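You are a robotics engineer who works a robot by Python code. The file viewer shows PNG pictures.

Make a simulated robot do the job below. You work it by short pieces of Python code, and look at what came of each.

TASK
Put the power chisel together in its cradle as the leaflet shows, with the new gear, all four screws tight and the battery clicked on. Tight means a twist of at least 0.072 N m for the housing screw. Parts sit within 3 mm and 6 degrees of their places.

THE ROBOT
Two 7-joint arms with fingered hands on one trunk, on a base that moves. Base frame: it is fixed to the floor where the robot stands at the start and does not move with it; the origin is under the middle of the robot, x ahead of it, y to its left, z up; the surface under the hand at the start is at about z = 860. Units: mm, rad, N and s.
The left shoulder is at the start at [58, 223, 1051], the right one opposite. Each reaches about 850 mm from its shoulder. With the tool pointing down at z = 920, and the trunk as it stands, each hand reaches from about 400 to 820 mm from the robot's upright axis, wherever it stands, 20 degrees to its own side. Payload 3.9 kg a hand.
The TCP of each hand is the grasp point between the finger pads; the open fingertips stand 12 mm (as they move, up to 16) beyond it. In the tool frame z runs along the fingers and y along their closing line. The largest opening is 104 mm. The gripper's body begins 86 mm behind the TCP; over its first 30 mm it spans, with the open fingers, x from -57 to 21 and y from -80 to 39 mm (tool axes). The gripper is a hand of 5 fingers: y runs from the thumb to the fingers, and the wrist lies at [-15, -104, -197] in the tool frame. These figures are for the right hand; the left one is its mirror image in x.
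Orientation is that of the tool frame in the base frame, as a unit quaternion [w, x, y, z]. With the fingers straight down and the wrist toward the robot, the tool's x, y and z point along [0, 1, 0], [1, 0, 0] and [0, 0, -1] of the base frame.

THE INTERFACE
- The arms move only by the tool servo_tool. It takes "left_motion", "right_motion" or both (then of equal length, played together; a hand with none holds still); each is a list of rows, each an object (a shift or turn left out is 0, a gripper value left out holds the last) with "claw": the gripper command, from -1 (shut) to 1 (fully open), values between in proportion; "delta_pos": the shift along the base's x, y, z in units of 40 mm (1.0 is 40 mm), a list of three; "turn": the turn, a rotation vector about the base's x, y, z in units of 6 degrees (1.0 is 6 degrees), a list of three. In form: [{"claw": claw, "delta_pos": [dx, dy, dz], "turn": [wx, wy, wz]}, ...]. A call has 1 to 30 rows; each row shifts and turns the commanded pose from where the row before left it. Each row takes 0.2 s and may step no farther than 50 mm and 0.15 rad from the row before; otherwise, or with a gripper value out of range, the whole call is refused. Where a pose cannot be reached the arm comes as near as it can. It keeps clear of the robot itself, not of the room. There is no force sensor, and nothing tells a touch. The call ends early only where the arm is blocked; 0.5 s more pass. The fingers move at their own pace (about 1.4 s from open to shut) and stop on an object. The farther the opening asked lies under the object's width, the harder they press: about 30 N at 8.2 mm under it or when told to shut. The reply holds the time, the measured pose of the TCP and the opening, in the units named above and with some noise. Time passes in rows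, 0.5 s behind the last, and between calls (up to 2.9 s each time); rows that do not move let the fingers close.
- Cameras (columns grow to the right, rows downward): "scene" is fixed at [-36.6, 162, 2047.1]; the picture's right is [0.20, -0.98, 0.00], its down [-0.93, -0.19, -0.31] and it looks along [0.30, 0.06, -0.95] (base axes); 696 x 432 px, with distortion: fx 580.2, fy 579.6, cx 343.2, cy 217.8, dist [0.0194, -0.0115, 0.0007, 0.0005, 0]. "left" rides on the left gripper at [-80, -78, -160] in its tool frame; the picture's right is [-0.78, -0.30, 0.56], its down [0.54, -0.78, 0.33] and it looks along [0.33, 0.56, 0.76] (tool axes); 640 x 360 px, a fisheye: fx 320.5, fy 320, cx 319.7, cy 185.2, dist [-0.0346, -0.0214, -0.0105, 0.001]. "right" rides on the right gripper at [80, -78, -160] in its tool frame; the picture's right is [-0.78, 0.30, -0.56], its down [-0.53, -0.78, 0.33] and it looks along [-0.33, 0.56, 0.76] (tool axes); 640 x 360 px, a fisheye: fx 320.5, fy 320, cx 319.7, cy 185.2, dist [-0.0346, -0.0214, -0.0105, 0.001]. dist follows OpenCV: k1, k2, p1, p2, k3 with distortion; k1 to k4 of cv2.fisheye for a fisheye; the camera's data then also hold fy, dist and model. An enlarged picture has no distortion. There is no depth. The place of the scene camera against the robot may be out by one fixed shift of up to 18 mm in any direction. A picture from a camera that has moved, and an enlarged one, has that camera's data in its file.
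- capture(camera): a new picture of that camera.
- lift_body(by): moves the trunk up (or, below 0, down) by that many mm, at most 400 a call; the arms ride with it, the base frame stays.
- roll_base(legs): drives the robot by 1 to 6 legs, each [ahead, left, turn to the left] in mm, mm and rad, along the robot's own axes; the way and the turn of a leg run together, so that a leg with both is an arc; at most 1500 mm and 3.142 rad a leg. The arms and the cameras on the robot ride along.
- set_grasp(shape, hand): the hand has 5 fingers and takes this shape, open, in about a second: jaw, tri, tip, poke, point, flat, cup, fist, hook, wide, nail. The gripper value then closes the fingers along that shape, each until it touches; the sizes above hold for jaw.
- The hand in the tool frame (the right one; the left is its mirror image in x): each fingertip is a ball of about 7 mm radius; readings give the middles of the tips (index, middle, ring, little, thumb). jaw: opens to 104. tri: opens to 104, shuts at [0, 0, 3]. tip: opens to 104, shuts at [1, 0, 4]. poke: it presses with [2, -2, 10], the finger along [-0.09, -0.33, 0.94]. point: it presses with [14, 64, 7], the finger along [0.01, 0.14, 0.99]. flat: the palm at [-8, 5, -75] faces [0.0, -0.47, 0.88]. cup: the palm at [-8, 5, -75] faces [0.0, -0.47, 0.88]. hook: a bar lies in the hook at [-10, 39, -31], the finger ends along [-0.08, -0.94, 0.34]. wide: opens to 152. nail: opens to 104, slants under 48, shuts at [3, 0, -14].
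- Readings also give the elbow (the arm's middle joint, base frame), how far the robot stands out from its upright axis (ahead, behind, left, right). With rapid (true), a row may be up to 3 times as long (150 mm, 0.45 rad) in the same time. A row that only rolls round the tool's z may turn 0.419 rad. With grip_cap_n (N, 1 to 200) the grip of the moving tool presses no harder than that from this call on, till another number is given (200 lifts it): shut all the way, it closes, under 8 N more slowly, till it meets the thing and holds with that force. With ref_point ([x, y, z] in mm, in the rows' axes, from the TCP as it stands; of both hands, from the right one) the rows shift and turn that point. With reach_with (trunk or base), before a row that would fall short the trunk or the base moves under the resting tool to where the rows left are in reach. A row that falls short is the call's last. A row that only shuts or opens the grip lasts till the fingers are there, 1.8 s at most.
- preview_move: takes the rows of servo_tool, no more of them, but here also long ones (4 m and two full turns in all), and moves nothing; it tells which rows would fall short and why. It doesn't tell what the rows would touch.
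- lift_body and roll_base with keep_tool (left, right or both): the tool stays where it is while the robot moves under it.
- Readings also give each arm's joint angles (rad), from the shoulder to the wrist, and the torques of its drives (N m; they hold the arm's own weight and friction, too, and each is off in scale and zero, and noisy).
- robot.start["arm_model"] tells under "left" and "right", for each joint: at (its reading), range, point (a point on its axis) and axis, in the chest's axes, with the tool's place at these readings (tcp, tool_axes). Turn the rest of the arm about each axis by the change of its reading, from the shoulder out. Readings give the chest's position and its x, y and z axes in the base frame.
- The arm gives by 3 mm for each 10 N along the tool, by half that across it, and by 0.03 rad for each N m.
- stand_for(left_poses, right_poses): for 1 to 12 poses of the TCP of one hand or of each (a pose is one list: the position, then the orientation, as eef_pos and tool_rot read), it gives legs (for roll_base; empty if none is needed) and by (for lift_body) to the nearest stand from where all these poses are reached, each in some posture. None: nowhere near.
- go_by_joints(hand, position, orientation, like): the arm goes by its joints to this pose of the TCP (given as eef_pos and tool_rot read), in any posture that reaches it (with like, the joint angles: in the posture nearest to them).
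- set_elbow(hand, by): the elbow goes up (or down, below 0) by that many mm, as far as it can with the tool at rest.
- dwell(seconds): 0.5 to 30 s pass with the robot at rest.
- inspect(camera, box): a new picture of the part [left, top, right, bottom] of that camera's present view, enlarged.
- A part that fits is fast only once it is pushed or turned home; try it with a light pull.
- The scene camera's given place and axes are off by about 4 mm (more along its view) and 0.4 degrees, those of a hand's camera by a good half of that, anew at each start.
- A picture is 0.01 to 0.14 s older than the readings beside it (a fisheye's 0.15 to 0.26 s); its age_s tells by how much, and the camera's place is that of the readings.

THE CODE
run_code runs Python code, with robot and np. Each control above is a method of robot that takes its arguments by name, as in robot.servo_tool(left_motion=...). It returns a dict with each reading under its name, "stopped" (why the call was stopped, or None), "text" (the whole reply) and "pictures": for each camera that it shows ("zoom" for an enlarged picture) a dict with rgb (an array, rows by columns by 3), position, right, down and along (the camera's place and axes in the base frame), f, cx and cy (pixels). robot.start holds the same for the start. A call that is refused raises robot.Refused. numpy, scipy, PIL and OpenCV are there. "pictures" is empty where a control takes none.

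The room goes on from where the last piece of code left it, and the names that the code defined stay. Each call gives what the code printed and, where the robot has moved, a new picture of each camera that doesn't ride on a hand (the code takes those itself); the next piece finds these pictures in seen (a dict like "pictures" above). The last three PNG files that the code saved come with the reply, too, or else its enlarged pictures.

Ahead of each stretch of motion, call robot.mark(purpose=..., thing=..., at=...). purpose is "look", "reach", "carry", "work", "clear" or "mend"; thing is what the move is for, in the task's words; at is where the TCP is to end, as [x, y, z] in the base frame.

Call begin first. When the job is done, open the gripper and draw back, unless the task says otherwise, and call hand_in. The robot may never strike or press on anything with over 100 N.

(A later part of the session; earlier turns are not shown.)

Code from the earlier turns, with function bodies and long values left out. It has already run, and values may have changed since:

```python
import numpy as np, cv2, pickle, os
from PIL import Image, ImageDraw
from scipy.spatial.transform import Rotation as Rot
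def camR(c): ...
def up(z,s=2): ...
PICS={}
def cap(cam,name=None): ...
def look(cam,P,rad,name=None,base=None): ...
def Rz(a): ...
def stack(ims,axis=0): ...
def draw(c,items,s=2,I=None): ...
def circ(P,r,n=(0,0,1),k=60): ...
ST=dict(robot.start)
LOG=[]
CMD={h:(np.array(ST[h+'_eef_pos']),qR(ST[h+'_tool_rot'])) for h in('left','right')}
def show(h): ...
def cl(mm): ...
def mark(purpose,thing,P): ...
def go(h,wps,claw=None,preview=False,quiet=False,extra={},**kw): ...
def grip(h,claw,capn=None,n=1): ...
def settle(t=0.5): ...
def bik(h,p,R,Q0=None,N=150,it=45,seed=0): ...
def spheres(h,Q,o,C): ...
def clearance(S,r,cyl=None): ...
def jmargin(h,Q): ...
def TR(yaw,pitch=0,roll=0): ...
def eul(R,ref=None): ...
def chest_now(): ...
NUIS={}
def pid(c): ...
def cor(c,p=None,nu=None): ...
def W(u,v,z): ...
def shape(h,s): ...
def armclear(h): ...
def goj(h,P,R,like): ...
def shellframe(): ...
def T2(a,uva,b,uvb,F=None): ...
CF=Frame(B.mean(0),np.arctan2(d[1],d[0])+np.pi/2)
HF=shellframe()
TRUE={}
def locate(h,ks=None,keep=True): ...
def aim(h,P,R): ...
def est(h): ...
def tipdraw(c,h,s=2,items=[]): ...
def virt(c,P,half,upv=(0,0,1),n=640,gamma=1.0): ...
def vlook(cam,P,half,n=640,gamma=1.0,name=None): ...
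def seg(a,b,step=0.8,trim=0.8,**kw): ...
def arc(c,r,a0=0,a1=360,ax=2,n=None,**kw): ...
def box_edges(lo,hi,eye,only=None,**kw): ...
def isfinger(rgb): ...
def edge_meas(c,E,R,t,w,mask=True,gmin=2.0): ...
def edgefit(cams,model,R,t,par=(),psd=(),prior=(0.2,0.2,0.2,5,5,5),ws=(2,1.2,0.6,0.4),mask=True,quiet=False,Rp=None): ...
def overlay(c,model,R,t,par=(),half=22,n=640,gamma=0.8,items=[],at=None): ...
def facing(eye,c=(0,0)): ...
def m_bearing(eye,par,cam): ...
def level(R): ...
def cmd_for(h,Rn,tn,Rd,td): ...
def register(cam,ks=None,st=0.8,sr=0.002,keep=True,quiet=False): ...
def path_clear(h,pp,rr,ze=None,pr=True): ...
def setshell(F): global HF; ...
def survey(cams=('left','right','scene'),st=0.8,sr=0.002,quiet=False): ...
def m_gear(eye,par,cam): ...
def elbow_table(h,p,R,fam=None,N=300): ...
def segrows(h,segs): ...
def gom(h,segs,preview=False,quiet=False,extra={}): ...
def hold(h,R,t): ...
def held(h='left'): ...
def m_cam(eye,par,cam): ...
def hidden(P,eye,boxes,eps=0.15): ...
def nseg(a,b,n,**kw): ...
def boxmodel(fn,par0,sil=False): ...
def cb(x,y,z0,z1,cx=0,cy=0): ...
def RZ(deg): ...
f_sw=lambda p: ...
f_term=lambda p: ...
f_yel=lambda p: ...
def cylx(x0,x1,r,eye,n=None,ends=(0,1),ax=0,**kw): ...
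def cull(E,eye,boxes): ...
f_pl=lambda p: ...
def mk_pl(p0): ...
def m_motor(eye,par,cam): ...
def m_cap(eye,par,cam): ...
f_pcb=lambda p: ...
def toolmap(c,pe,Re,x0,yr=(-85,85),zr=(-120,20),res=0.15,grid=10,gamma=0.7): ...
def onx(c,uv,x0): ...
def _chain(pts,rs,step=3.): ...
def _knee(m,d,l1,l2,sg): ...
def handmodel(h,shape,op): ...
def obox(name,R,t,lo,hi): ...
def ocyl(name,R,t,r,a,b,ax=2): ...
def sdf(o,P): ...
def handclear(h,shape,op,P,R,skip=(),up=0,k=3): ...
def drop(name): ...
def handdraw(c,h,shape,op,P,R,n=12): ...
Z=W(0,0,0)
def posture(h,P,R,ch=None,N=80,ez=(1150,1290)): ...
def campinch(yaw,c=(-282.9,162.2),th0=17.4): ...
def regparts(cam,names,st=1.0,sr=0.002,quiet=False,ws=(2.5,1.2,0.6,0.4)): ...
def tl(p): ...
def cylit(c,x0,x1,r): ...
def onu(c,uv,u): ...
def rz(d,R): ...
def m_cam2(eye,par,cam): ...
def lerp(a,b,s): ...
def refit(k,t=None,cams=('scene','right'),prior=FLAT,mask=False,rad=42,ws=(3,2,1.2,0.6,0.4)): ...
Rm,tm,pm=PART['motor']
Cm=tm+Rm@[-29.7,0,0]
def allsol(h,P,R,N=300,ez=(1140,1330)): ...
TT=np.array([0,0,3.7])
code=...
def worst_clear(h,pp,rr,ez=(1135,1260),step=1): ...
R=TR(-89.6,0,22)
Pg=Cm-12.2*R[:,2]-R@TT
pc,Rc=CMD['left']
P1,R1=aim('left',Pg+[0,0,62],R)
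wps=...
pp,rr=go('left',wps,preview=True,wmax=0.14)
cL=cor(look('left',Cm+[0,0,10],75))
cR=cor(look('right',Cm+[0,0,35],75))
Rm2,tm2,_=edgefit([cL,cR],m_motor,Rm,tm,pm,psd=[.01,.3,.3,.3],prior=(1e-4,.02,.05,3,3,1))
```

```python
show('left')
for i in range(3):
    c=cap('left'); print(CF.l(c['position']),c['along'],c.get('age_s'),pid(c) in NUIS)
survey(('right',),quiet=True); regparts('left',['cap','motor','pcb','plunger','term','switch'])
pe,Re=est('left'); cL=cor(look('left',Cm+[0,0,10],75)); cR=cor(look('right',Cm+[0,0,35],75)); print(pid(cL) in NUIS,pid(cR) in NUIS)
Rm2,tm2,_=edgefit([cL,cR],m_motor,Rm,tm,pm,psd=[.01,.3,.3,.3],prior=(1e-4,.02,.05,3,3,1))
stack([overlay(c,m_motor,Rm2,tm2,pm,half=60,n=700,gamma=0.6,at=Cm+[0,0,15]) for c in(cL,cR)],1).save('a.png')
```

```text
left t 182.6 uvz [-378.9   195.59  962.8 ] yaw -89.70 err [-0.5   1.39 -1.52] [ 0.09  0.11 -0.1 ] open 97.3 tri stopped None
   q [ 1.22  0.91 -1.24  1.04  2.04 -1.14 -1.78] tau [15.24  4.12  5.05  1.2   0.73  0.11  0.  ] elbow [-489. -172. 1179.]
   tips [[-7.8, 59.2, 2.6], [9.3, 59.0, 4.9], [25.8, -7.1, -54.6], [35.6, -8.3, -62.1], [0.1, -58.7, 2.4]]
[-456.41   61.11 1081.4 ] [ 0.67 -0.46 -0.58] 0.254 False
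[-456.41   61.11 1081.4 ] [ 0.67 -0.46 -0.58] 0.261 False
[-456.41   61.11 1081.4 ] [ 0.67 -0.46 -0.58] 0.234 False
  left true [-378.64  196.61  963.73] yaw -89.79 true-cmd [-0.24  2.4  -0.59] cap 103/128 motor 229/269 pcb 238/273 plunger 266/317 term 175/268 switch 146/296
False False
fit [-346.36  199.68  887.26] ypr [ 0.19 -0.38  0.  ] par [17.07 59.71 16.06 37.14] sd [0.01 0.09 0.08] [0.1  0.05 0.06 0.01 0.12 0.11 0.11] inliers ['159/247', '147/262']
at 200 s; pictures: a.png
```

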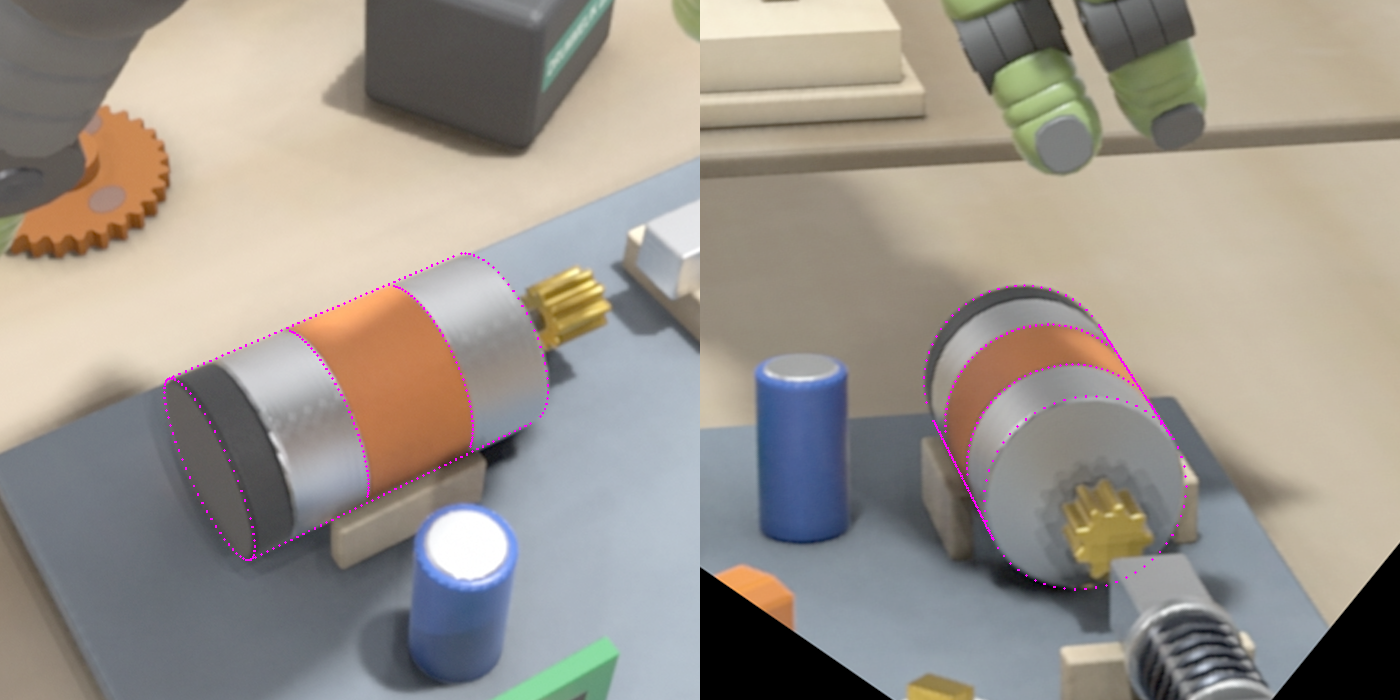

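```python
code='''
LASTPOSE={}
def _keep(z):
    cam=z['cam']; k=pid(z)
    if cam=='scene' or k in NUIS: return z
    L=LASTPOSE.get(cam)
    if L is not None and L[0]==len(LOG) and L[1] in NUIS:
        good=cor(L[2],nu=NUIS[L[1]]); c0=cor(z,nu=np.zeros(6))
        NUIS[k]=np.r_[Rot.from_matrix(camR(good)@camR(c0).T).as_rotvec(),good['position']-c0['position']]
    return z
def _note(cam,base): LASTPOSE[cam]=(len(LOG),pid(base),{a:b for a,b in base.items() if a!='rgb'})
def cap(cam,name=None):
    z=robot.capture(camera=cam)['pictures'][cam]; z['cam']=cam; _keep(z)
    if name: PICS[name]=z
    return z
def zoom(cam, box, name=None):
    z=robot.inspect(camera=cam, box=[int(round(b)) for b in box])['pictures']['zoom']; z['cam']=cam; _keep(z)
    if name: PICS[name]=z
    return z
'''
exec(code); open('lib.py','a').write(code)
src=open('lib.py').read()
i0=src.rfind('def survey('); i1=src.find('def m_gear',i0); s=src[i0:i1]
s=s.replace("NUIS[pid(bases[h])]=s.x[3+6*i:9+6*i];","NUIS[pid(bases[h])]=s.x[3+6*i:9+6*i]; _note(h,bases[h]);").replace("NUIS[pid(base)]=x0; X0[cam]=x0","NUIS[pid(base)]=x0; X0[cam]=x0; _note(cam,base)")
s=s.replace("if s: o[k]=s","if s and (cam=='scene' or pid(s[0])==pid(base)): o[k]=s")
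exec(s); open('lib.py','a').write('\n'+s)
i0=src.rfind('def regparts('); i1=src.find('return base',i0); s=src[i0:i1]+'return base\n'
s=s.replace("NUIS[pid(base)]=x0; x=x0.copy();","NUIS[pid(base)]=x0; _note(cam,base); x=x0.copy();")
s=s.replace("Z.append((n,look(cam,C,np.linalg.norm(P-C,axis=1).max()+4,base=base),E,R,t))","z=look(cam,C,np.linalg.norm(P-C,axis=1).max()+4,base=base); z.update({a:base[a] for a in('position','right','down','along')}); Z.append((n,z,E,R,t))")
s=s.replace("NUIS[pid(base)]=x; p,R=","NUIS[pid(base)]=x; [NUIS.pop(k_) for k_ in list(NUIS)[n0:] if k_[0]==cam and k_!=pid(base)]; p,R=").replace("base=cap(cam); x0=np.zeros(6)","n0=len(NUIS); base=cap(cam); x0=np.zeros(6)")
exec(s); open('lib.py','a').write('\n'+s)
survey(('right',)); regparts('left',['cap','motor','pcb','plunger','term','switch'])
pe,Re=est('left'); cL=cor(look('left',Cm+[0,0,10],75)); cR=cor(look('right',Cm+[0,0,35],75))
Rm2,tm2,_=edgefit([cL,cR],m_motor,Rm,tm,pm,psd=[.01,.3,.3,.3],prior=(1e-4,.02,.05,3,3,1))
s1=cap('scene')['rgb'].astype(float); s0=seen['scene']['rgb'].astype(float)
d=cv2.GaussianBlur(np.abs(s1/s1.mean()-s0/s0.mean()).mean(2),(0,0),1.0); print(d.max(),np.unravel_index(d.argmax(),d.shape))
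Image.fromarray(np.clip(d*1500,0,255).astype(np.uint8)).resize((1392,864)).save('a.png')
```

```text
right true [180.16 135.18 974.5 ] yaw 100.05 true-cmd [ 1.9   0.46 -0.5 ] boltBR 0.00 cHf 0.00 cFf 0.00
  shell [-66.2   -0.26] 0.027 deg 
  left true [-378.72  196.63  963.7 ] yaw -89.79 true-cmd [-0.32  2.43 -0.62] cap 102/128 motor 223/270 pcb 231/273 plunger 266/317 term 174/265 switch 145/292
fit [-347.57  199.89  886.84] ypr [ 0.17 -0.42  0.  ] par [17.07 59.79 16.01 37.16] sd [0.01 0.1  0.08] [0.11 0.05 0.06 0.01 0.13 0.11 0.12] inliers ['170/244', '143/262']
0.047560903865322114 (np.int64(216), np.int64(18))
at 211 s; pictures: a.png
```

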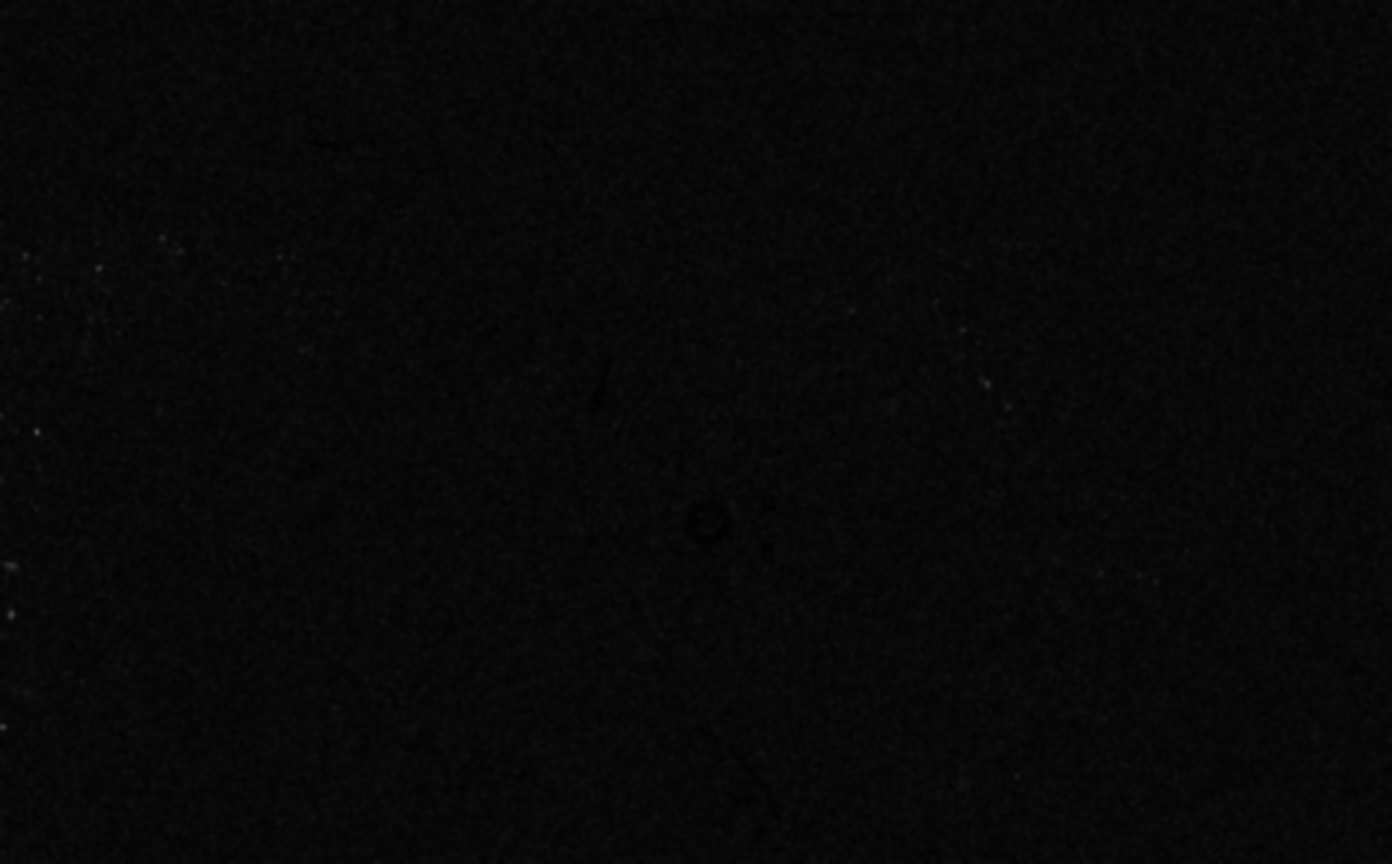

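```python
src=open('lib.py').read(); i0=src.rfind('def survey('); i1=src.find('\ndef ',i0+5); s=src[i0:i1]
s=s.replace("if s and (cam=='scene' or pid(s[0])==pid(base)): o[k]=s","if s: s[0].update({a:base[a] for a in('position','right','down','along')}); o[k]=s")
s=s.replace("NUIS[pid(bases[h])]=s.x[3+6*i:9+6*i];","[NUIS.pop(k_) for k_ in list(NUIS)[n0:] if k_[0]==h]; NUIS[pid(bases[h])]=s.x[3+6*i:9+6*i];").replace("O=[]; X0={}; bases={}","O=[]; X0={}; bases={}; n0=len(NUIS)")
exec(s); open('lib.py','a').write('\n'+s+'\n')
Cm=tm2+Rm2@[-29.9,0,0]; R=TR(-89.7,0,22); Pg=Cm-12.0*R[:,2]-R@TT-0.7*R[:,1]
P1,R1=aim('left',Pg+[0,0,13],R)
pp,rr=go('left',[(P1-[0,0,13],R1)],preview=True,vmax=14); o=path_clear('left',pp,rr)
go('left',[(P1,R1)],vmax=14,claw=(cl(68),0,0.6)); settle()
survey(('right',),quiet=True); regparts('left',['cap','motor','pcb','plunger','term'])
pe,Re=est('left'); cL=cor(look('left',Cm+[0,0,10],65)); cR=cor(look('right',Cm+CF.R@[30,0,15],45))
tips=[tl(t) for t in ST['left_fingertips']]; print('want',CF.l(Pg),[(Rm2.T@(tips[i]-[0,0,pe[2]-Pg[2]]-tm2)).round(1) for i in(0,1,4)])
stack([draw(virt(c,P_,hh,n=700,gamma=0.6),[(circ(tips[i],7,c['position']-tips[i]),'red') for i in(0,1,4)],s=1) for c,P_,hh in((cL,Cm+[0,0,10],55),(cR,tm2+[0,0,14],34))],1).save('a.png')
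```

```text
6 rows: every row is in reach
left fingertips at the last pose, as now bent (base frame): [[361.0, 617.0, 895.0], [377.0, 619.0, 901.0], [360.0, 684.0, 962.0], [367.0, 686.0, 972.0], [350.0, 735.0, 899.0]]
clr [47. 47. 46. 46. 46. 45. 45.] 
margin [0.82 0.82 0.81 0.81 0.8  0.8  0.8 ] 
elbow z [1182. 1179. 1173. 1167. 1162. 1157. 1155.] 
q end [ 1.11  0.86 -1.24  0.95  2.07 -1.07 -1.89]
left t 215.1 uvz [-377.54  190.96  912.4 ] yaw -89.70 err [ 0.28 -0.54 -2.4 ] [ 0.17  0.08 -0.19] open 64.0 tri stopped None
   q [ 1.12  0.88 -1.24  0.98  2.06 -1.07 -1.87] tau [14.52  5.18  4.85  1.05  0.8  -0.03 -0.04] elbow [-485. -169. 1164.]
   tips [[-8.0, 38.4, 4.1], [9.1, 40.1, 3.5], [24.7, -6.9, -58.6], [35.6, -8.3, -64.2], [-0.5, -37.0, 2.9]]
  left true [-376.88  191.76  913.34] yaw -89.78 true-cmd [ 0.94  0.27 -1.46] cap 64/116 motor 212/251 pcb 248/271 plunger 205/270 term 162/262
want [-378.14  193.92  901.18] [array([ 11.6, -14.2,   7.5]), array([11. ,  1.7, 14.6]), array([-69.9,  -7. ,  11.8])]
at 216 s; pictures: scene, a.png
```

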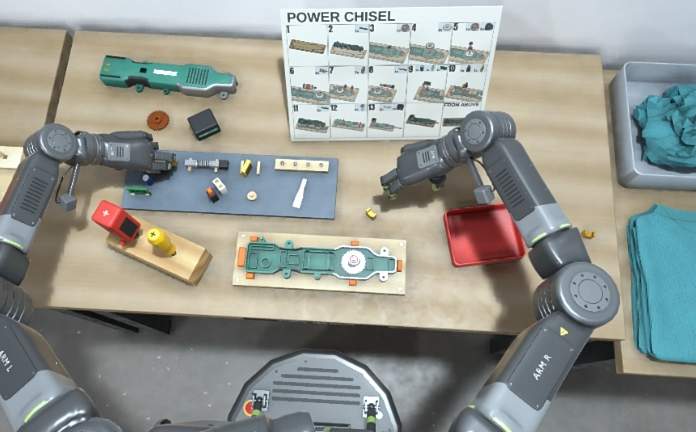

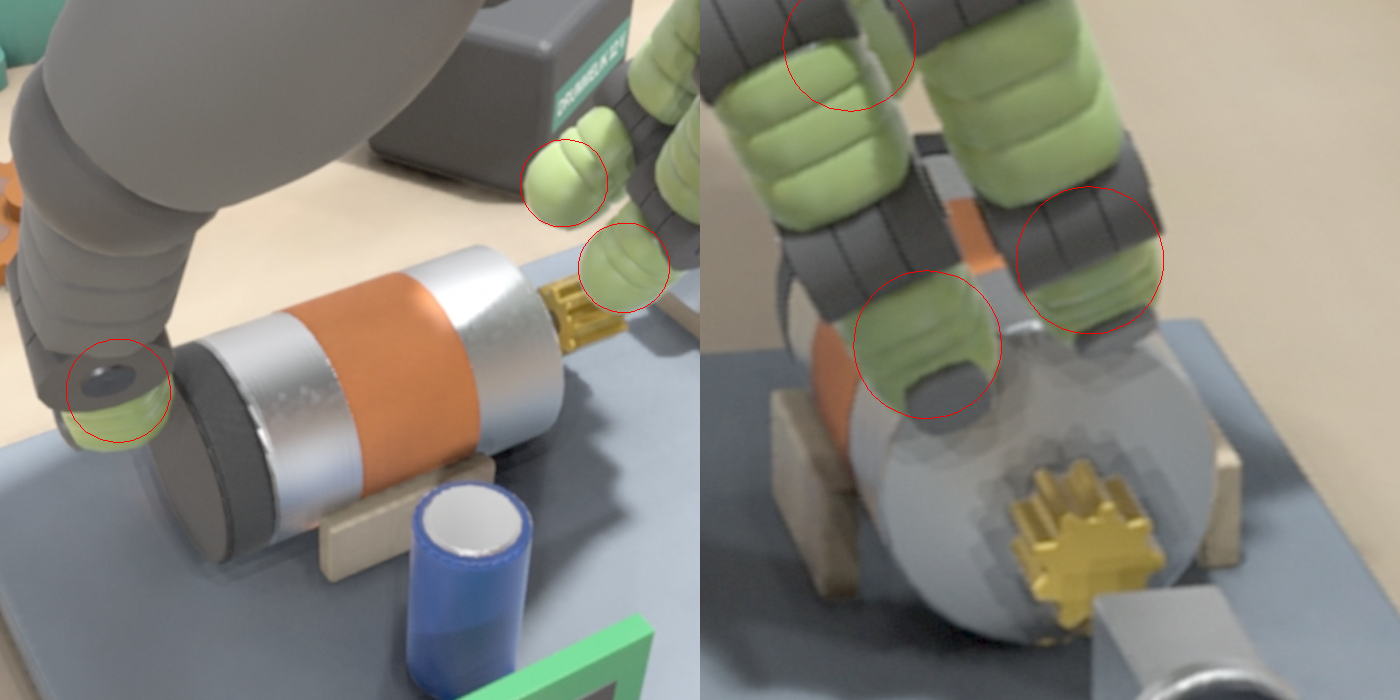

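```python
pc,Rc=CMD['left']; d=CF.R@[-1.2,1.8,0]
go('left',[(pc+d+[0,0,-4],Rc),(pc+d+[0,0,-12.2],Rc)],vmax=4.5)
grip('left',cl(45),16); settle(0.8); show('left')
survey(('right',),quiet=True); regparts('left',['cap','pcb','plunger','term'])
pe,Re=est('left'); cL=cor(look('left',Cm+[0,0,10],65)); cR=cor(look('right',Cm+CF.R@[10,0,10],50))
Rm3,tm3,_=edgefit([cL,cR],m_motor,Rm2,tm2,[17.07,59.8,16.05,37.2],psd=[.01,.1,.1,.1],prior=(1e-4,.05,.05,3,3,2))
tips=[tl(t) for t in ST['left_fingertips']]; print([(Rm3.T@(tips[i]-tm3)).round(1) for i in(0,1,4)])
stack([draw(virt(c,P_,hh,n=700,gamma=0.6),[(circ(tips[i],7,c['position']-tips[i]),'red') for i in(0,1,4)],s=1) for c,P_,hh in((cL,Cm+[0,0,10],55),(cR,tm2+[0,0,8],34))],1).save('a.png')
```

```text
left t 217.0 uvz [-379.11  192.7   902.3 ] yaw -89.72 err [-0.09 -0.6  -0.3 ] [ 0.17 -0.03 -0.21] open 69.1 tri stopped None
   q [ 1.1   0.85 -1.23  0.94  2.06 -1.07 -1.91] tau [14.56  4.04  4.68  1.21  0.6   0.15  0.03] elbow [-479. -164. 1159.]
   tips [[-8.3, 40.9, 3.9], [9.1, 40.2, 3.3], [24.3, -7.5, -55.7], [35.8, -7.6, -62.1], [-0.1, -40.6, 3.2]]
left t 218.4 uvz [-378.7   192.74  901.8 ] yaw -89.72 err [ 0.32 -0.56 -0.8 ] [ 0.17 -0.03 -0.21] open 53.2 tri stopped None
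   q [ 1.1   0.85 -1.23  0.94  2.06 -1.07 -1.91] tau [15.44  4.83  4.98  1.17  0.71 -0.01 -0.07] elbow [-479. -164. 1159.]
   tips [[-7.6, 32.2, 3.9], [8.9, 33.0, 3.8], [24.9, -7.0, -61.8], [36.2, -7.5, -67.4], [0.4, -36.4, 2.7]]
left t 219.2 uvz [-377.86  193.73  901.8 ] yaw -89.72 err [ 1.16  0.43 -0.8 ] [ 0.17 -0.03 -0.21] open 53.2 tri stopped None
   q [ 1.1   0.85 -1.23  0.94  2.06 -1.07 -1.91] tau [15.59  5.14  4.77  1.37  0.63  0.06  0.02] elbow [-476. -165. 1155.]
   tips [[-7.6, 32.2, 3.9], [8.9, 33.0, 3.8], [24.2, -6.2, -64.4], [37.2, -6.0, -69.7], [0.4, -36.4, 2.7]]
  left true [-377.73  194.83  901.52] yaw -89.82 true-cmd [ 1.29  1.54 -1.08] cap 71/117 pcb 252/276 plunger 200/266 term 143/249
fit [-349.28  200.8   886.85] ypr [ 0.29 -0.18  0.  ] par [17.07 59.83 16.04 37.17] sd [0.01 0.21 0.19] [0.1  0.08 0.09 0.01 0.09 0.07 0.07] inliers ['144/207', '45/123']
[array([  3.7, -11.5,   8.2]), array([ 4.6,  3.8, 14.5]), array([-64.8,  -4.4,  12.5])]
at 219 s; pictures: scene, a.png
```

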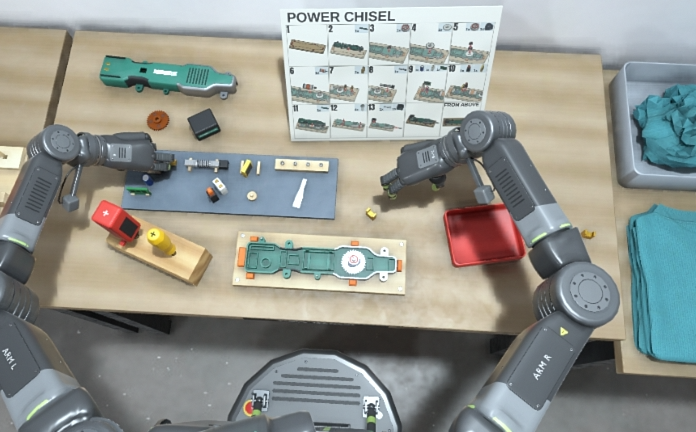

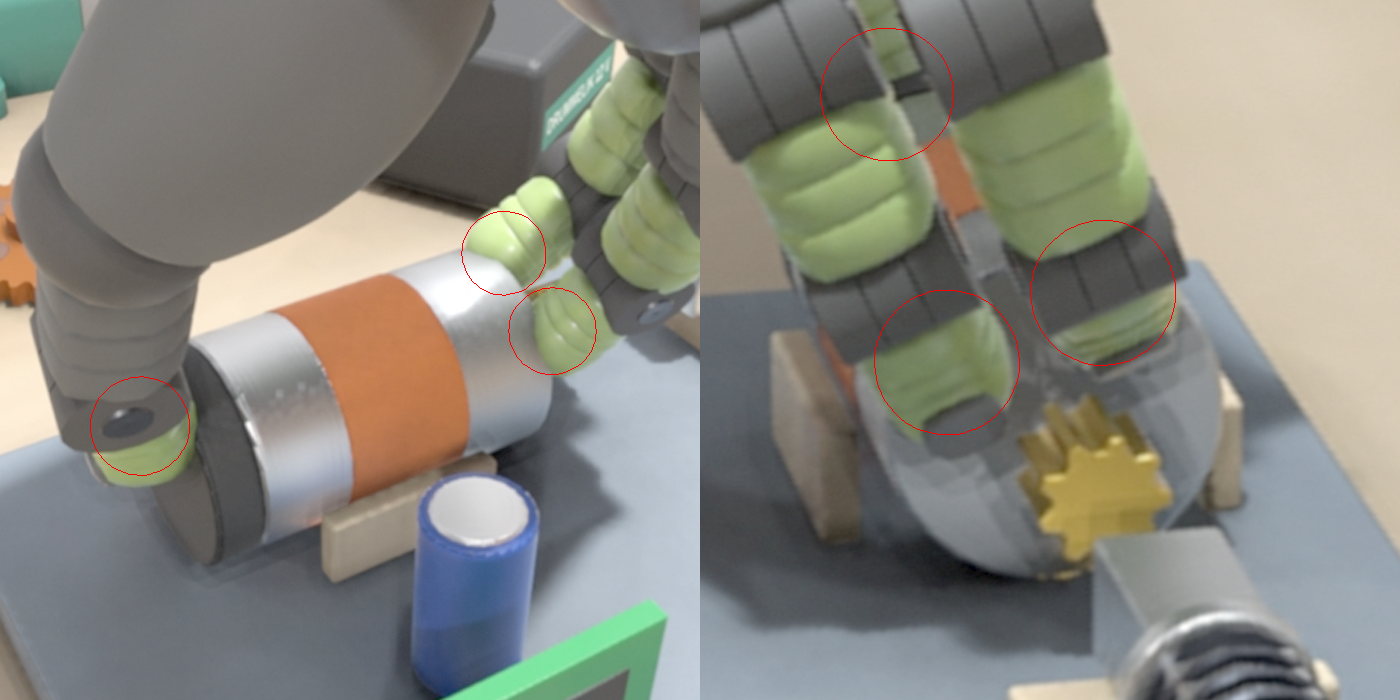

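```python
MP=np.array([17.07,59.8,16.05,37.2]); hold('left',Rm3,tm3); drop('motor')
SEAT=HF.w([63.15+29.9,0,902.5])
P1,R1=cmd_for('left',Rm3,tm3,HF.R,SEAT+[0,0,24]); pc,Rc=CMD['left']
mark('carry','motor',P1-[0,0,24])
segs=[([(pc+[0,0,20],Rc)],dict(vmax=7,ease=False)),
      ([(pc+[0,0,75],Rc),(W(-345,192,1018),Rc),(W(-190,135,1025),R1),(P1+CF.R@[-35,25,45],R1),(P1,R1)],dict(vmax=30))]
pp,rr=gom('left',segs,preview=True); o=path_clear('left',pp,rr); worst_clear('left',pp,rr)
gom('left',segs[:1]); settle(); regparts('left',['cap','pcb','plunger','term'])
Rh,th_=held(); print('expected',CF.l(th_),eul(Rh)); cL=cor(look('left',th_+Rh@[-30,0,5],60))
Ra,ta,_=edgefit([cL],m_motor,Rh,th_,MP,psd=[.01]*4,prior=(1e-4,.05,.05,1,1,1))
overlay(cL,m_motor,Ra,ta,MP,half=55,n=700,at=ta+Ra@[-30,0,5]).save('a.png')
```

```text
23 rows: every row is in reach
clr [47. 47. 47. 47. 47. 47. 48. 45. 36. 34. 35. 39. 52. 69. 73. 83. 84. 85. 85. 82. 76. 67. 58. 55.] 
margin [0.8  0.8  0.8  0.81 0.81 0.82 0.84 0.85 0.89 0.93 0.97 0.99 0.91 0.84 0.76 0.69 0.62 0.56 0.5  0.45 0.42 0.42 0.43 0.43] 
elbow z [1157. 1160. 1163. 1166. 1172. 1184. 1195. 1203. 1204. 1205. 1206. 1207. 1207. 1208. 1208. 1208. 1207. 1204. 1199. 1191. 1181. 1165. 1152. 1146.] 
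q end [ 1.18  0.58 -1.56  2.08  0.84 -0.88 -0.07]
worst clr [47. 47. 47. 47. 47. 47. 48. 45. 36. 34. 35. 39. 52. 51. 55. 54. 59. 61. 64. 63. 68. 62. 67. 62.]
left t 220.2 uvz [-378.9   194.18  922.8 ] yaw -89.70 err [0.12 0.89 0.2 ] [ 0.17  0.08 -0.19] open 53.1 tri stopped None
   q [ 1.13  0.87 -1.23  0.98  2.05 -1.09 -1.86] tau [16.48  4.76  5.43  1.34  0.85  0.11  0.04] elbow [-485. -167. 1163.]
   tips [[-7.6, 32.2, 3.9], [8.9, 33.0, 3.8], [24.4, -5.0, -65.7], [37.9, -5.8, -69.5], [0.4, -36.4, 2.7]]
  left true [-378.31  194.52  921.98] yaw -89.80 true-cmd [ 0.71  1.23 -0.62] cap 98/128 pcb 257/273 plunger 240/316 term 153/257
expected [-349.89  200.5   907.27] [ 0.32 -0.12 -0.04]
fit [-350.36  200.31  907.22] ypr [ 0.85  0.11 -0.04] par [17.07 59.8  16.05 37.2 ] sd [0.01 0.25 0.25] [0.23 0.23 0.2  0.01 0.01 0.01 0.01] inliers ['157/216']
at 221 s; pictures: scene, a.png
```

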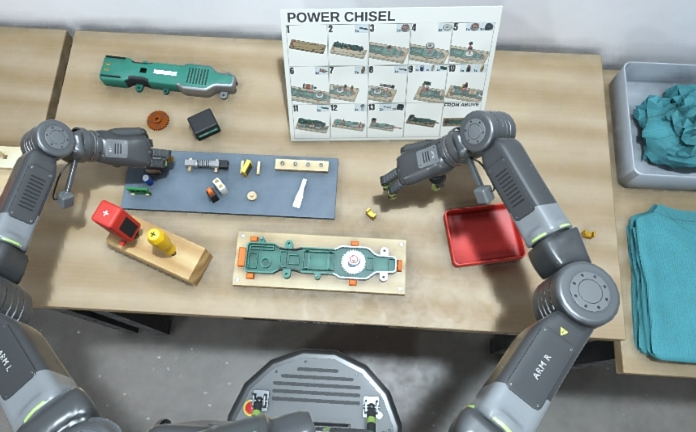

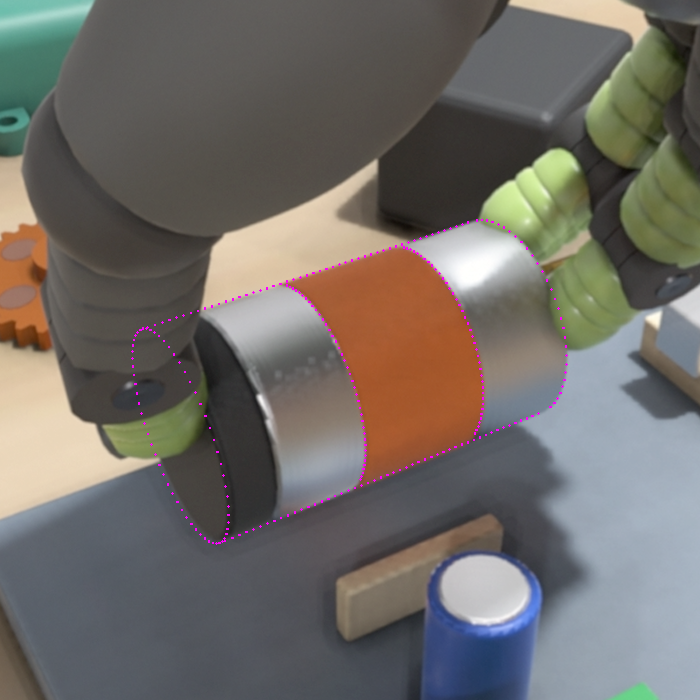

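```python
hold('left',Ra,ta); P1,R1=cmd_for('left',Ra,ta,HF.R,SEAT+[0,0,24])
segs=[([(pc+[0,0,75],Rc),(W(-345,192,1018),Rc),(W(-190,135,1025),R1),(P1+CF.R@[-35,25,45],R1),(P1,R1)],dict(vmax=30))]
gom('left',segs); settle(); survey(); print('arm',armclear('left'))
Rh,th_=held(); print('expected',CF.l(th_),eul(Rh)); c0=th_+Rh@[-25,0,-5]; cL=cor(look('left',c0,62)); cR=cor(look('right',c0,62))
Ra,ta,_=edgefit([cL,cR],m_motor,Rh,th_,MP,psd=[.01]*4,prior=(1e-4,.05,.05,2,2,2)); print('in shell frame',HF.l(ta),eul(Ra,HF.R))
def rect(F,cu,cv,lu,lv,z): return F.w(np.array([[cu+a*lu/2,cv+b*lv/2,z] for a,b in((-1,-1),(1,-1),(1,1),(-1,1),(-1,-1))]))
it=[(rect(HF,63.15,0,61.7,35,893),'cyan')]
stack([overlay(c,m_motor,Ra,ta,MP,half=58,n=700,at=c0,items=it) for c in(cL,cR)],1).save('a.png')
```

```text
left t 225.8 uvz [ -0.83  -6.74 941.5 ] yaw -90.55 err [ 1.06  0.14 -0.33] [ 0.12  0.01 -0.23] open 52.8 tri stopped None
   q [ 1.18  0.58 -1.56  2.07  0.86 -0.87 -0.09] tau [13.98  0.3   6.29  2.87 -0.26  0.82 -0.05] elbow [-406. -109. 1145.]
   tips [[-9.5, 33.6, 4.1], [7.8, 32.7, 3.7], [25.9, -3.9, -64.8], [37.9, -5.8, -69.5], [0.4, -36.4, 2.7]]
  left true [  0.31  -6.73 942.61] yaw -90.68 true-cmd [2.19 0.14 0.78] cHn 0.05 cHf 0.05 cFn 0.04 cFf 0.02
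  right true [181.42 135.17 974.33] yaw 100.05 true-cmd [ 3.16  0.46 -0.67] boltBR 0.01 boltFR 0.01 cHf 0.01 cFn 0.01 cFf 0.03
  shell [-66.16  -0.27] 0.024 deg cFn 0.01 cFf 0.05
arm 55.44278806929046
expected [ 28.39  -1.39 927.93] [-0.04 -0.06 -0.07]
fit [ 28.17  -1.92 927.73] ypr [-0.83  0.16 -0.07] par [17.07 59.8  16.05 37.2 ] sd [0.01 0.11 0.08] [0.04 0.05 0.06 0.01 0.01 0.01 0.01] inliers ['145/197', '139/199']
in shell frame [ 94.33  -1.69 927.73] [-0.85  0.16 -0.07]
at 226 s; pictures: scene, a.png
```

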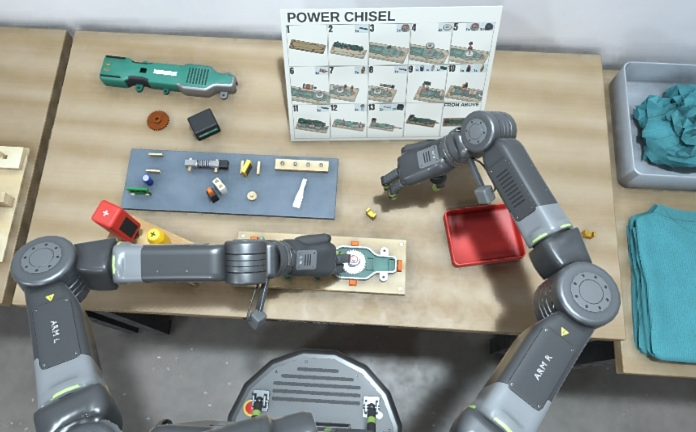

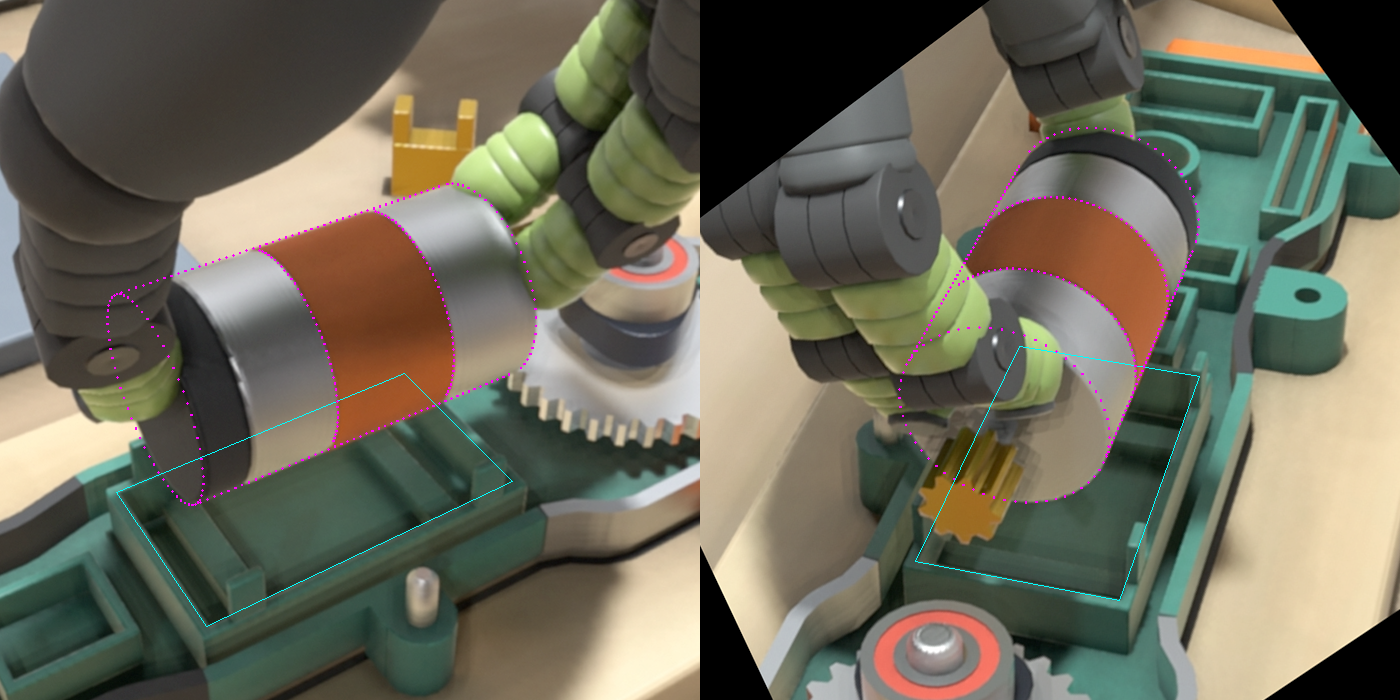

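```python
code='''
def rect(F,cu,cv,lu,lv,z): return F.w(np.array([[cu+a*lu/2,cv+b*lv/2,z] for a,b in((-1,-1),(1,-1),(1,1),(-1,1),(-1,-1))]))
def rz(d,R): return Rz(np.radians(d))@R
def lerp(a,b,s): return a+(b-a)*s
def step_to(h,Rn,tn,Rd,td,vmax=4,lead=0.35):
    """takes the held thing to (Rd,td): sideways first, then straight down"""
    hold(h,Rn,tn); P1,R1=cmd_for(h,Rn,tn,Rd,td); pc,Rc=CMD[h]
    return go(h,[(np.r_[P1[:2],lerp(pc[2],P1[2],lead)],R1),(P1,R1)],vmax=vmax,quiet=True)
'''
exec(code); open('lib.py','a').write(code)
SEAT=HF.w([63.15+29.9,0,902.5])
step_to('left',Ra,ta,HF.R,SEAT+[0,0,10.3],4.5); settle(); survey(quiet=True)
Rh,th_=held(); print('expected',HF.l(th_),eul(Rh,HF.R)); c0=th_+Rh@[-25,0,-5]; cL=cor(look('left',c0,62)); cR=cor(look('right',c0,62))
Ra,ta,_=edgefit([cL,cR],m_motor,Rh,th_,MP,psd=[.01]*4,prior=(1e-4,.05,.05,2,2,2)); print('in shell frame',HF.l(ta),eul(Ra,HF.R))
it=[(rect(HF,63.15,0,61.7,35,893),'cyan')]
stack([overlay(c,m_motor,Ra,ta,MP,half=52,n=700,at=c0,items=it) for c in(cL,cR)],1).save('a.png')
```

```text
expected [ 91.4    0.21 912.14] [ 0.15  0.23 -0.21]
fit [ 25.27  -0.16 912.01] ypr [ 1.25 -0.23 -0.21] par [17.07 59.8  16.05 37.2 ] sd [0.01 0.12 0.1 ] [0.04 0.06 0.07 0.01 0.01 0.01 0.01] inliers ['162/199', '106/148']
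in shell frame [ 91.42   0.11 912.01] [ 1.21 -0.23 -0.21]
at 228 s; pictures: scene, a.png
```

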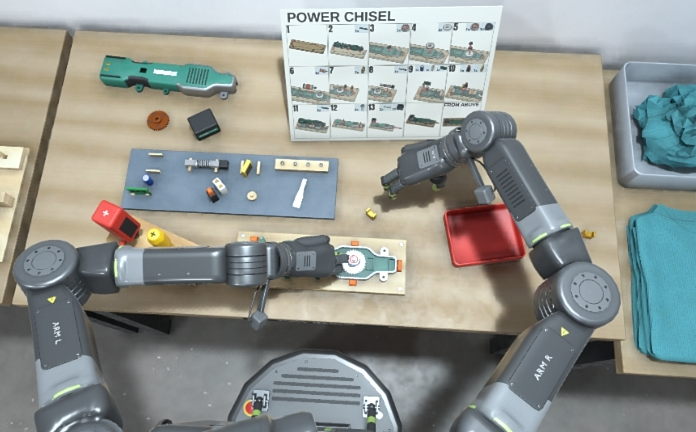

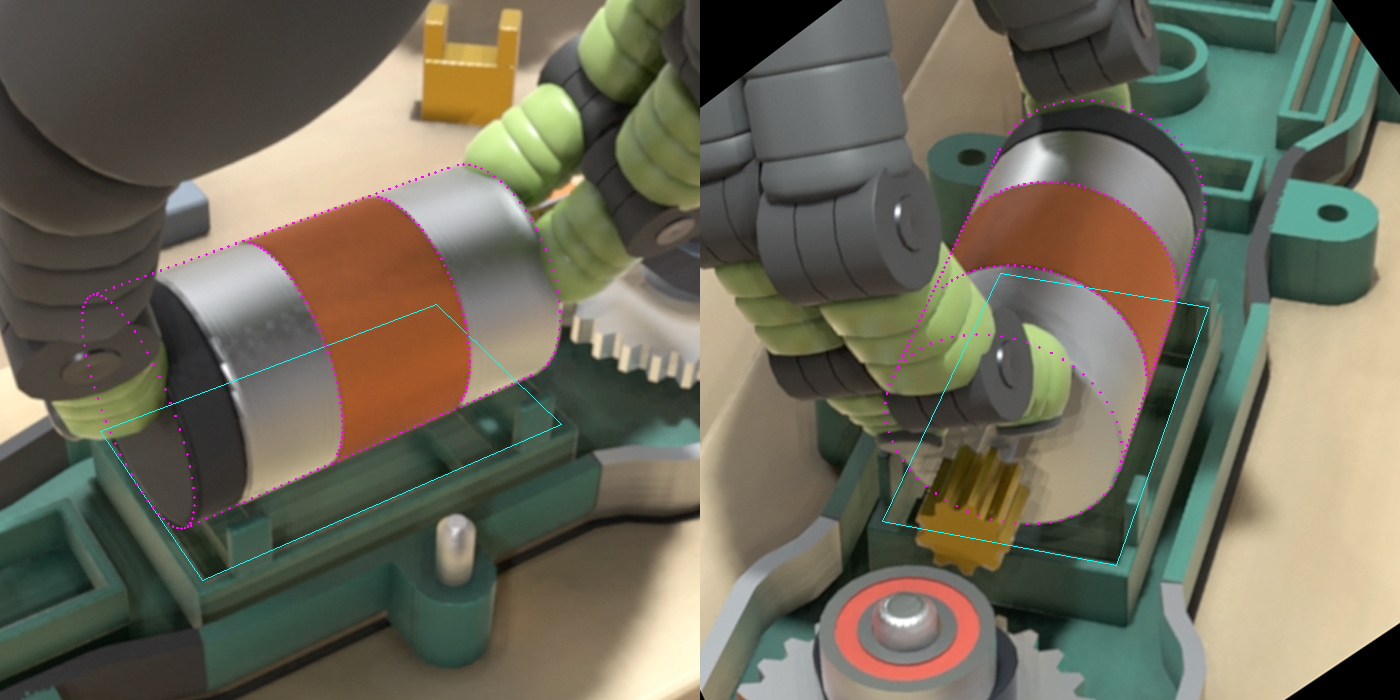

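```python
Ra=rz(-0.55,Ra); SEAT=HF.w([63.15+29.9,0,902.5])
step_to('left',Ra,ta+CF.R@[0,-0.25,0],HF.R,SEAT+[0,0,5.5],2.2,lead=0.15); settle(); survey(quiet=True); show('left')
Rh,th_=held(); print('expected',HF.l(th_),eul(Rh,HF.R)); c0=th_+Rh@[-25,0,-5]; cL=cor(look('left',c0,62)); cR=cor(look('right',c0,62))
Ra,ta,_=edgefit([cL,cR],m_motor,Rh,th_,MP,psd=[.01]*4,prior=(1e-4,.05,.05,2,2,2)); print('in shell frame',HF.l(ta),eul(Ra,HF.R))
it=[(rect(HF,63.15,0,61.7,35,893),'cyan')]
stack([overlay(c,m_motor,Ra,ta,MP,half=52,n=700,at=c0,items=it) for c in(cL,cR)],1).save('a.png')
```

```text
left t 230.0 uvz [ -2.21  -4.42 922.7 ] yaw -90.17 err [-0.71  0.8  -0.19] [ 0.08  0.09 -0.04] open 53.2 tri stopped None
   q [ 1.14  0.57 -1.58  2.04  0.81 -0.85 -0.09] tau [13.38 -0.13  6.2   2.65 -0.39  0.8  -0.05] elbow [-404. -113. 1134.]
   tips [[-9.5, 33.6, 4.1], [7.8, 32.7, 3.7], [25.9, -3.9, -64.8], [37.9, -5.8, -69.5], [-1.0, -36.2, 3.0]]
expected [ 93.     0.49 908.13] [ 0.17 -0.12  0.05]
fit [ 26.84   0.47 908.05] ypr [0.46 0.08 0.05] par [17.07 59.8  16.05 37.2 ] sd [0.01 0.12 0.1 ] [0.04 0.06 0.07 0.01 0.01 0.01 0.01] inliers ['156/186', '111/159']
in shell frame [ 93.     0.73 908.05] [0.43 0.08 0.05]
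at 230 s; pictures: scene, a.png
```

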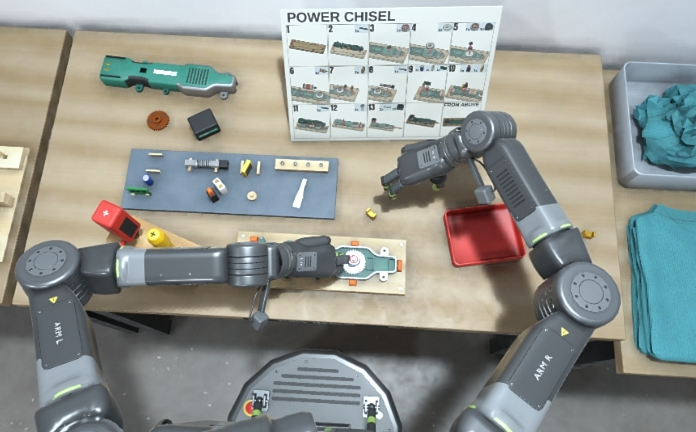

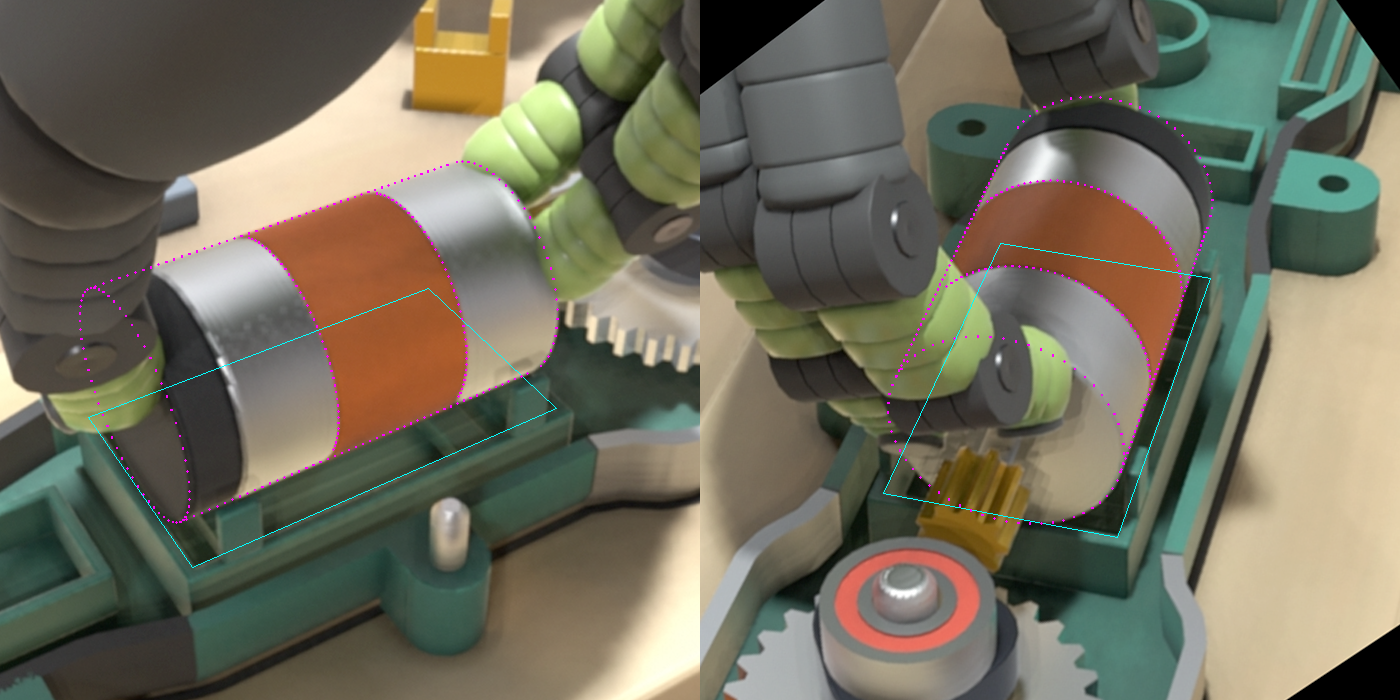

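```python
pc,Rc=CMD['left']; d=CF.R@[0,-0.55,-4.6]
go('left',[(pc+d,Rc)],vmax=2.5,quiet=True); 
mark('clear','motor',CMD['left'][0]+[0,0,45])
grip('left',cl(65)); settle(); survey(quiet=True); show('left')
th_=SEAT+[0,0,1]; c0=th_+Rh@[-25,0,-5]; cL=cor(look('left',c0,62)); cR=cor(look('right',c0,62))
Ra,ta,_=edgefit([cL,cR],m_motor,HF.R,th_,MP,psd=[.01]*4,prior=(1e-4,.05,.05,2,2,2)); print('in shell frame',HF.l(ta),eul(Ra,HF.R))
stack([overlay(c,m_motor,Ra,ta,MP,half=52,n=700,at=c0,items=it) for c in(cL,cR)],1).save('a.png')
g1=W(100.4,111,875); look('left',g1,30,'L30g1'); look('right',g1,30,'R30g1'); look('scene',g1,30,'S30g1')
stack([up(virt(cor(PICS[k]),g1,24,n=460,upv=(0,0,1) if k[0]!='S' else CF.R[:,1]),1) for k in('L30g1','R30g1','S30g1')],1).save('b.png')
```

```text
left t 232.5 uvz [ -1.8   -5.08 918.3 ] yaw -90.08 err [-0.3   0.69  0.01] [-0.04 -0.04  0.05] open 65.4 tri stopped None
   q [ 1.13  0.57 -1.58  2.04  0.8  -0.84 -0.1 ] tau [12.63  0.56  5.27  2.33 -0.26  0.59  0.  ] elbow [-407. -116. 1133.]
   tips [[-9.1, 39.4, 3.8], [8.5, 39.1, 4.2], [25.3, -6.1, -56.9], [37.3, -7.7, -64.1], [0.2, -41.1, 3.0]]
left t 233.0 uvz [ -1.8   -5.08 918.3 ] yaw -90.08 err [-0.3   0.69  0.01] [-0.04 -0.04  0.05] open 65.4 tri stopped None
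   q [ 1.13  0.57 -1.58  2.04  0.8  -0.84 -0.1 ] tau [12.84  0.51  5.2   2.39 -0.28  0.58  0.02] elbow [-407. -116. 1133.]
   tips [[-9.1, 39.4, 3.8], [8.5, 39.1, 4.2], [24.8, -7.7, -55.0], [37.4, -8.3, -61.8], [0.2, -41.1, 3.0]]
fit [ 26.79  -0.31 902.97] ypr [0.36 0.14 0.  ] par [17.07 59.8  16.05 37.2 ] sd [0.01 0.12 0.1 ] [0.04 0.06 0.06 0.01 0.01 0.01 0.01] inliers ['153/208', '113/157']
in shell frame [ 92.94  -0.04 902.97] [0.32 0.14 0.  ]
at 233 s; pictures: scene, a.png, b.png
```

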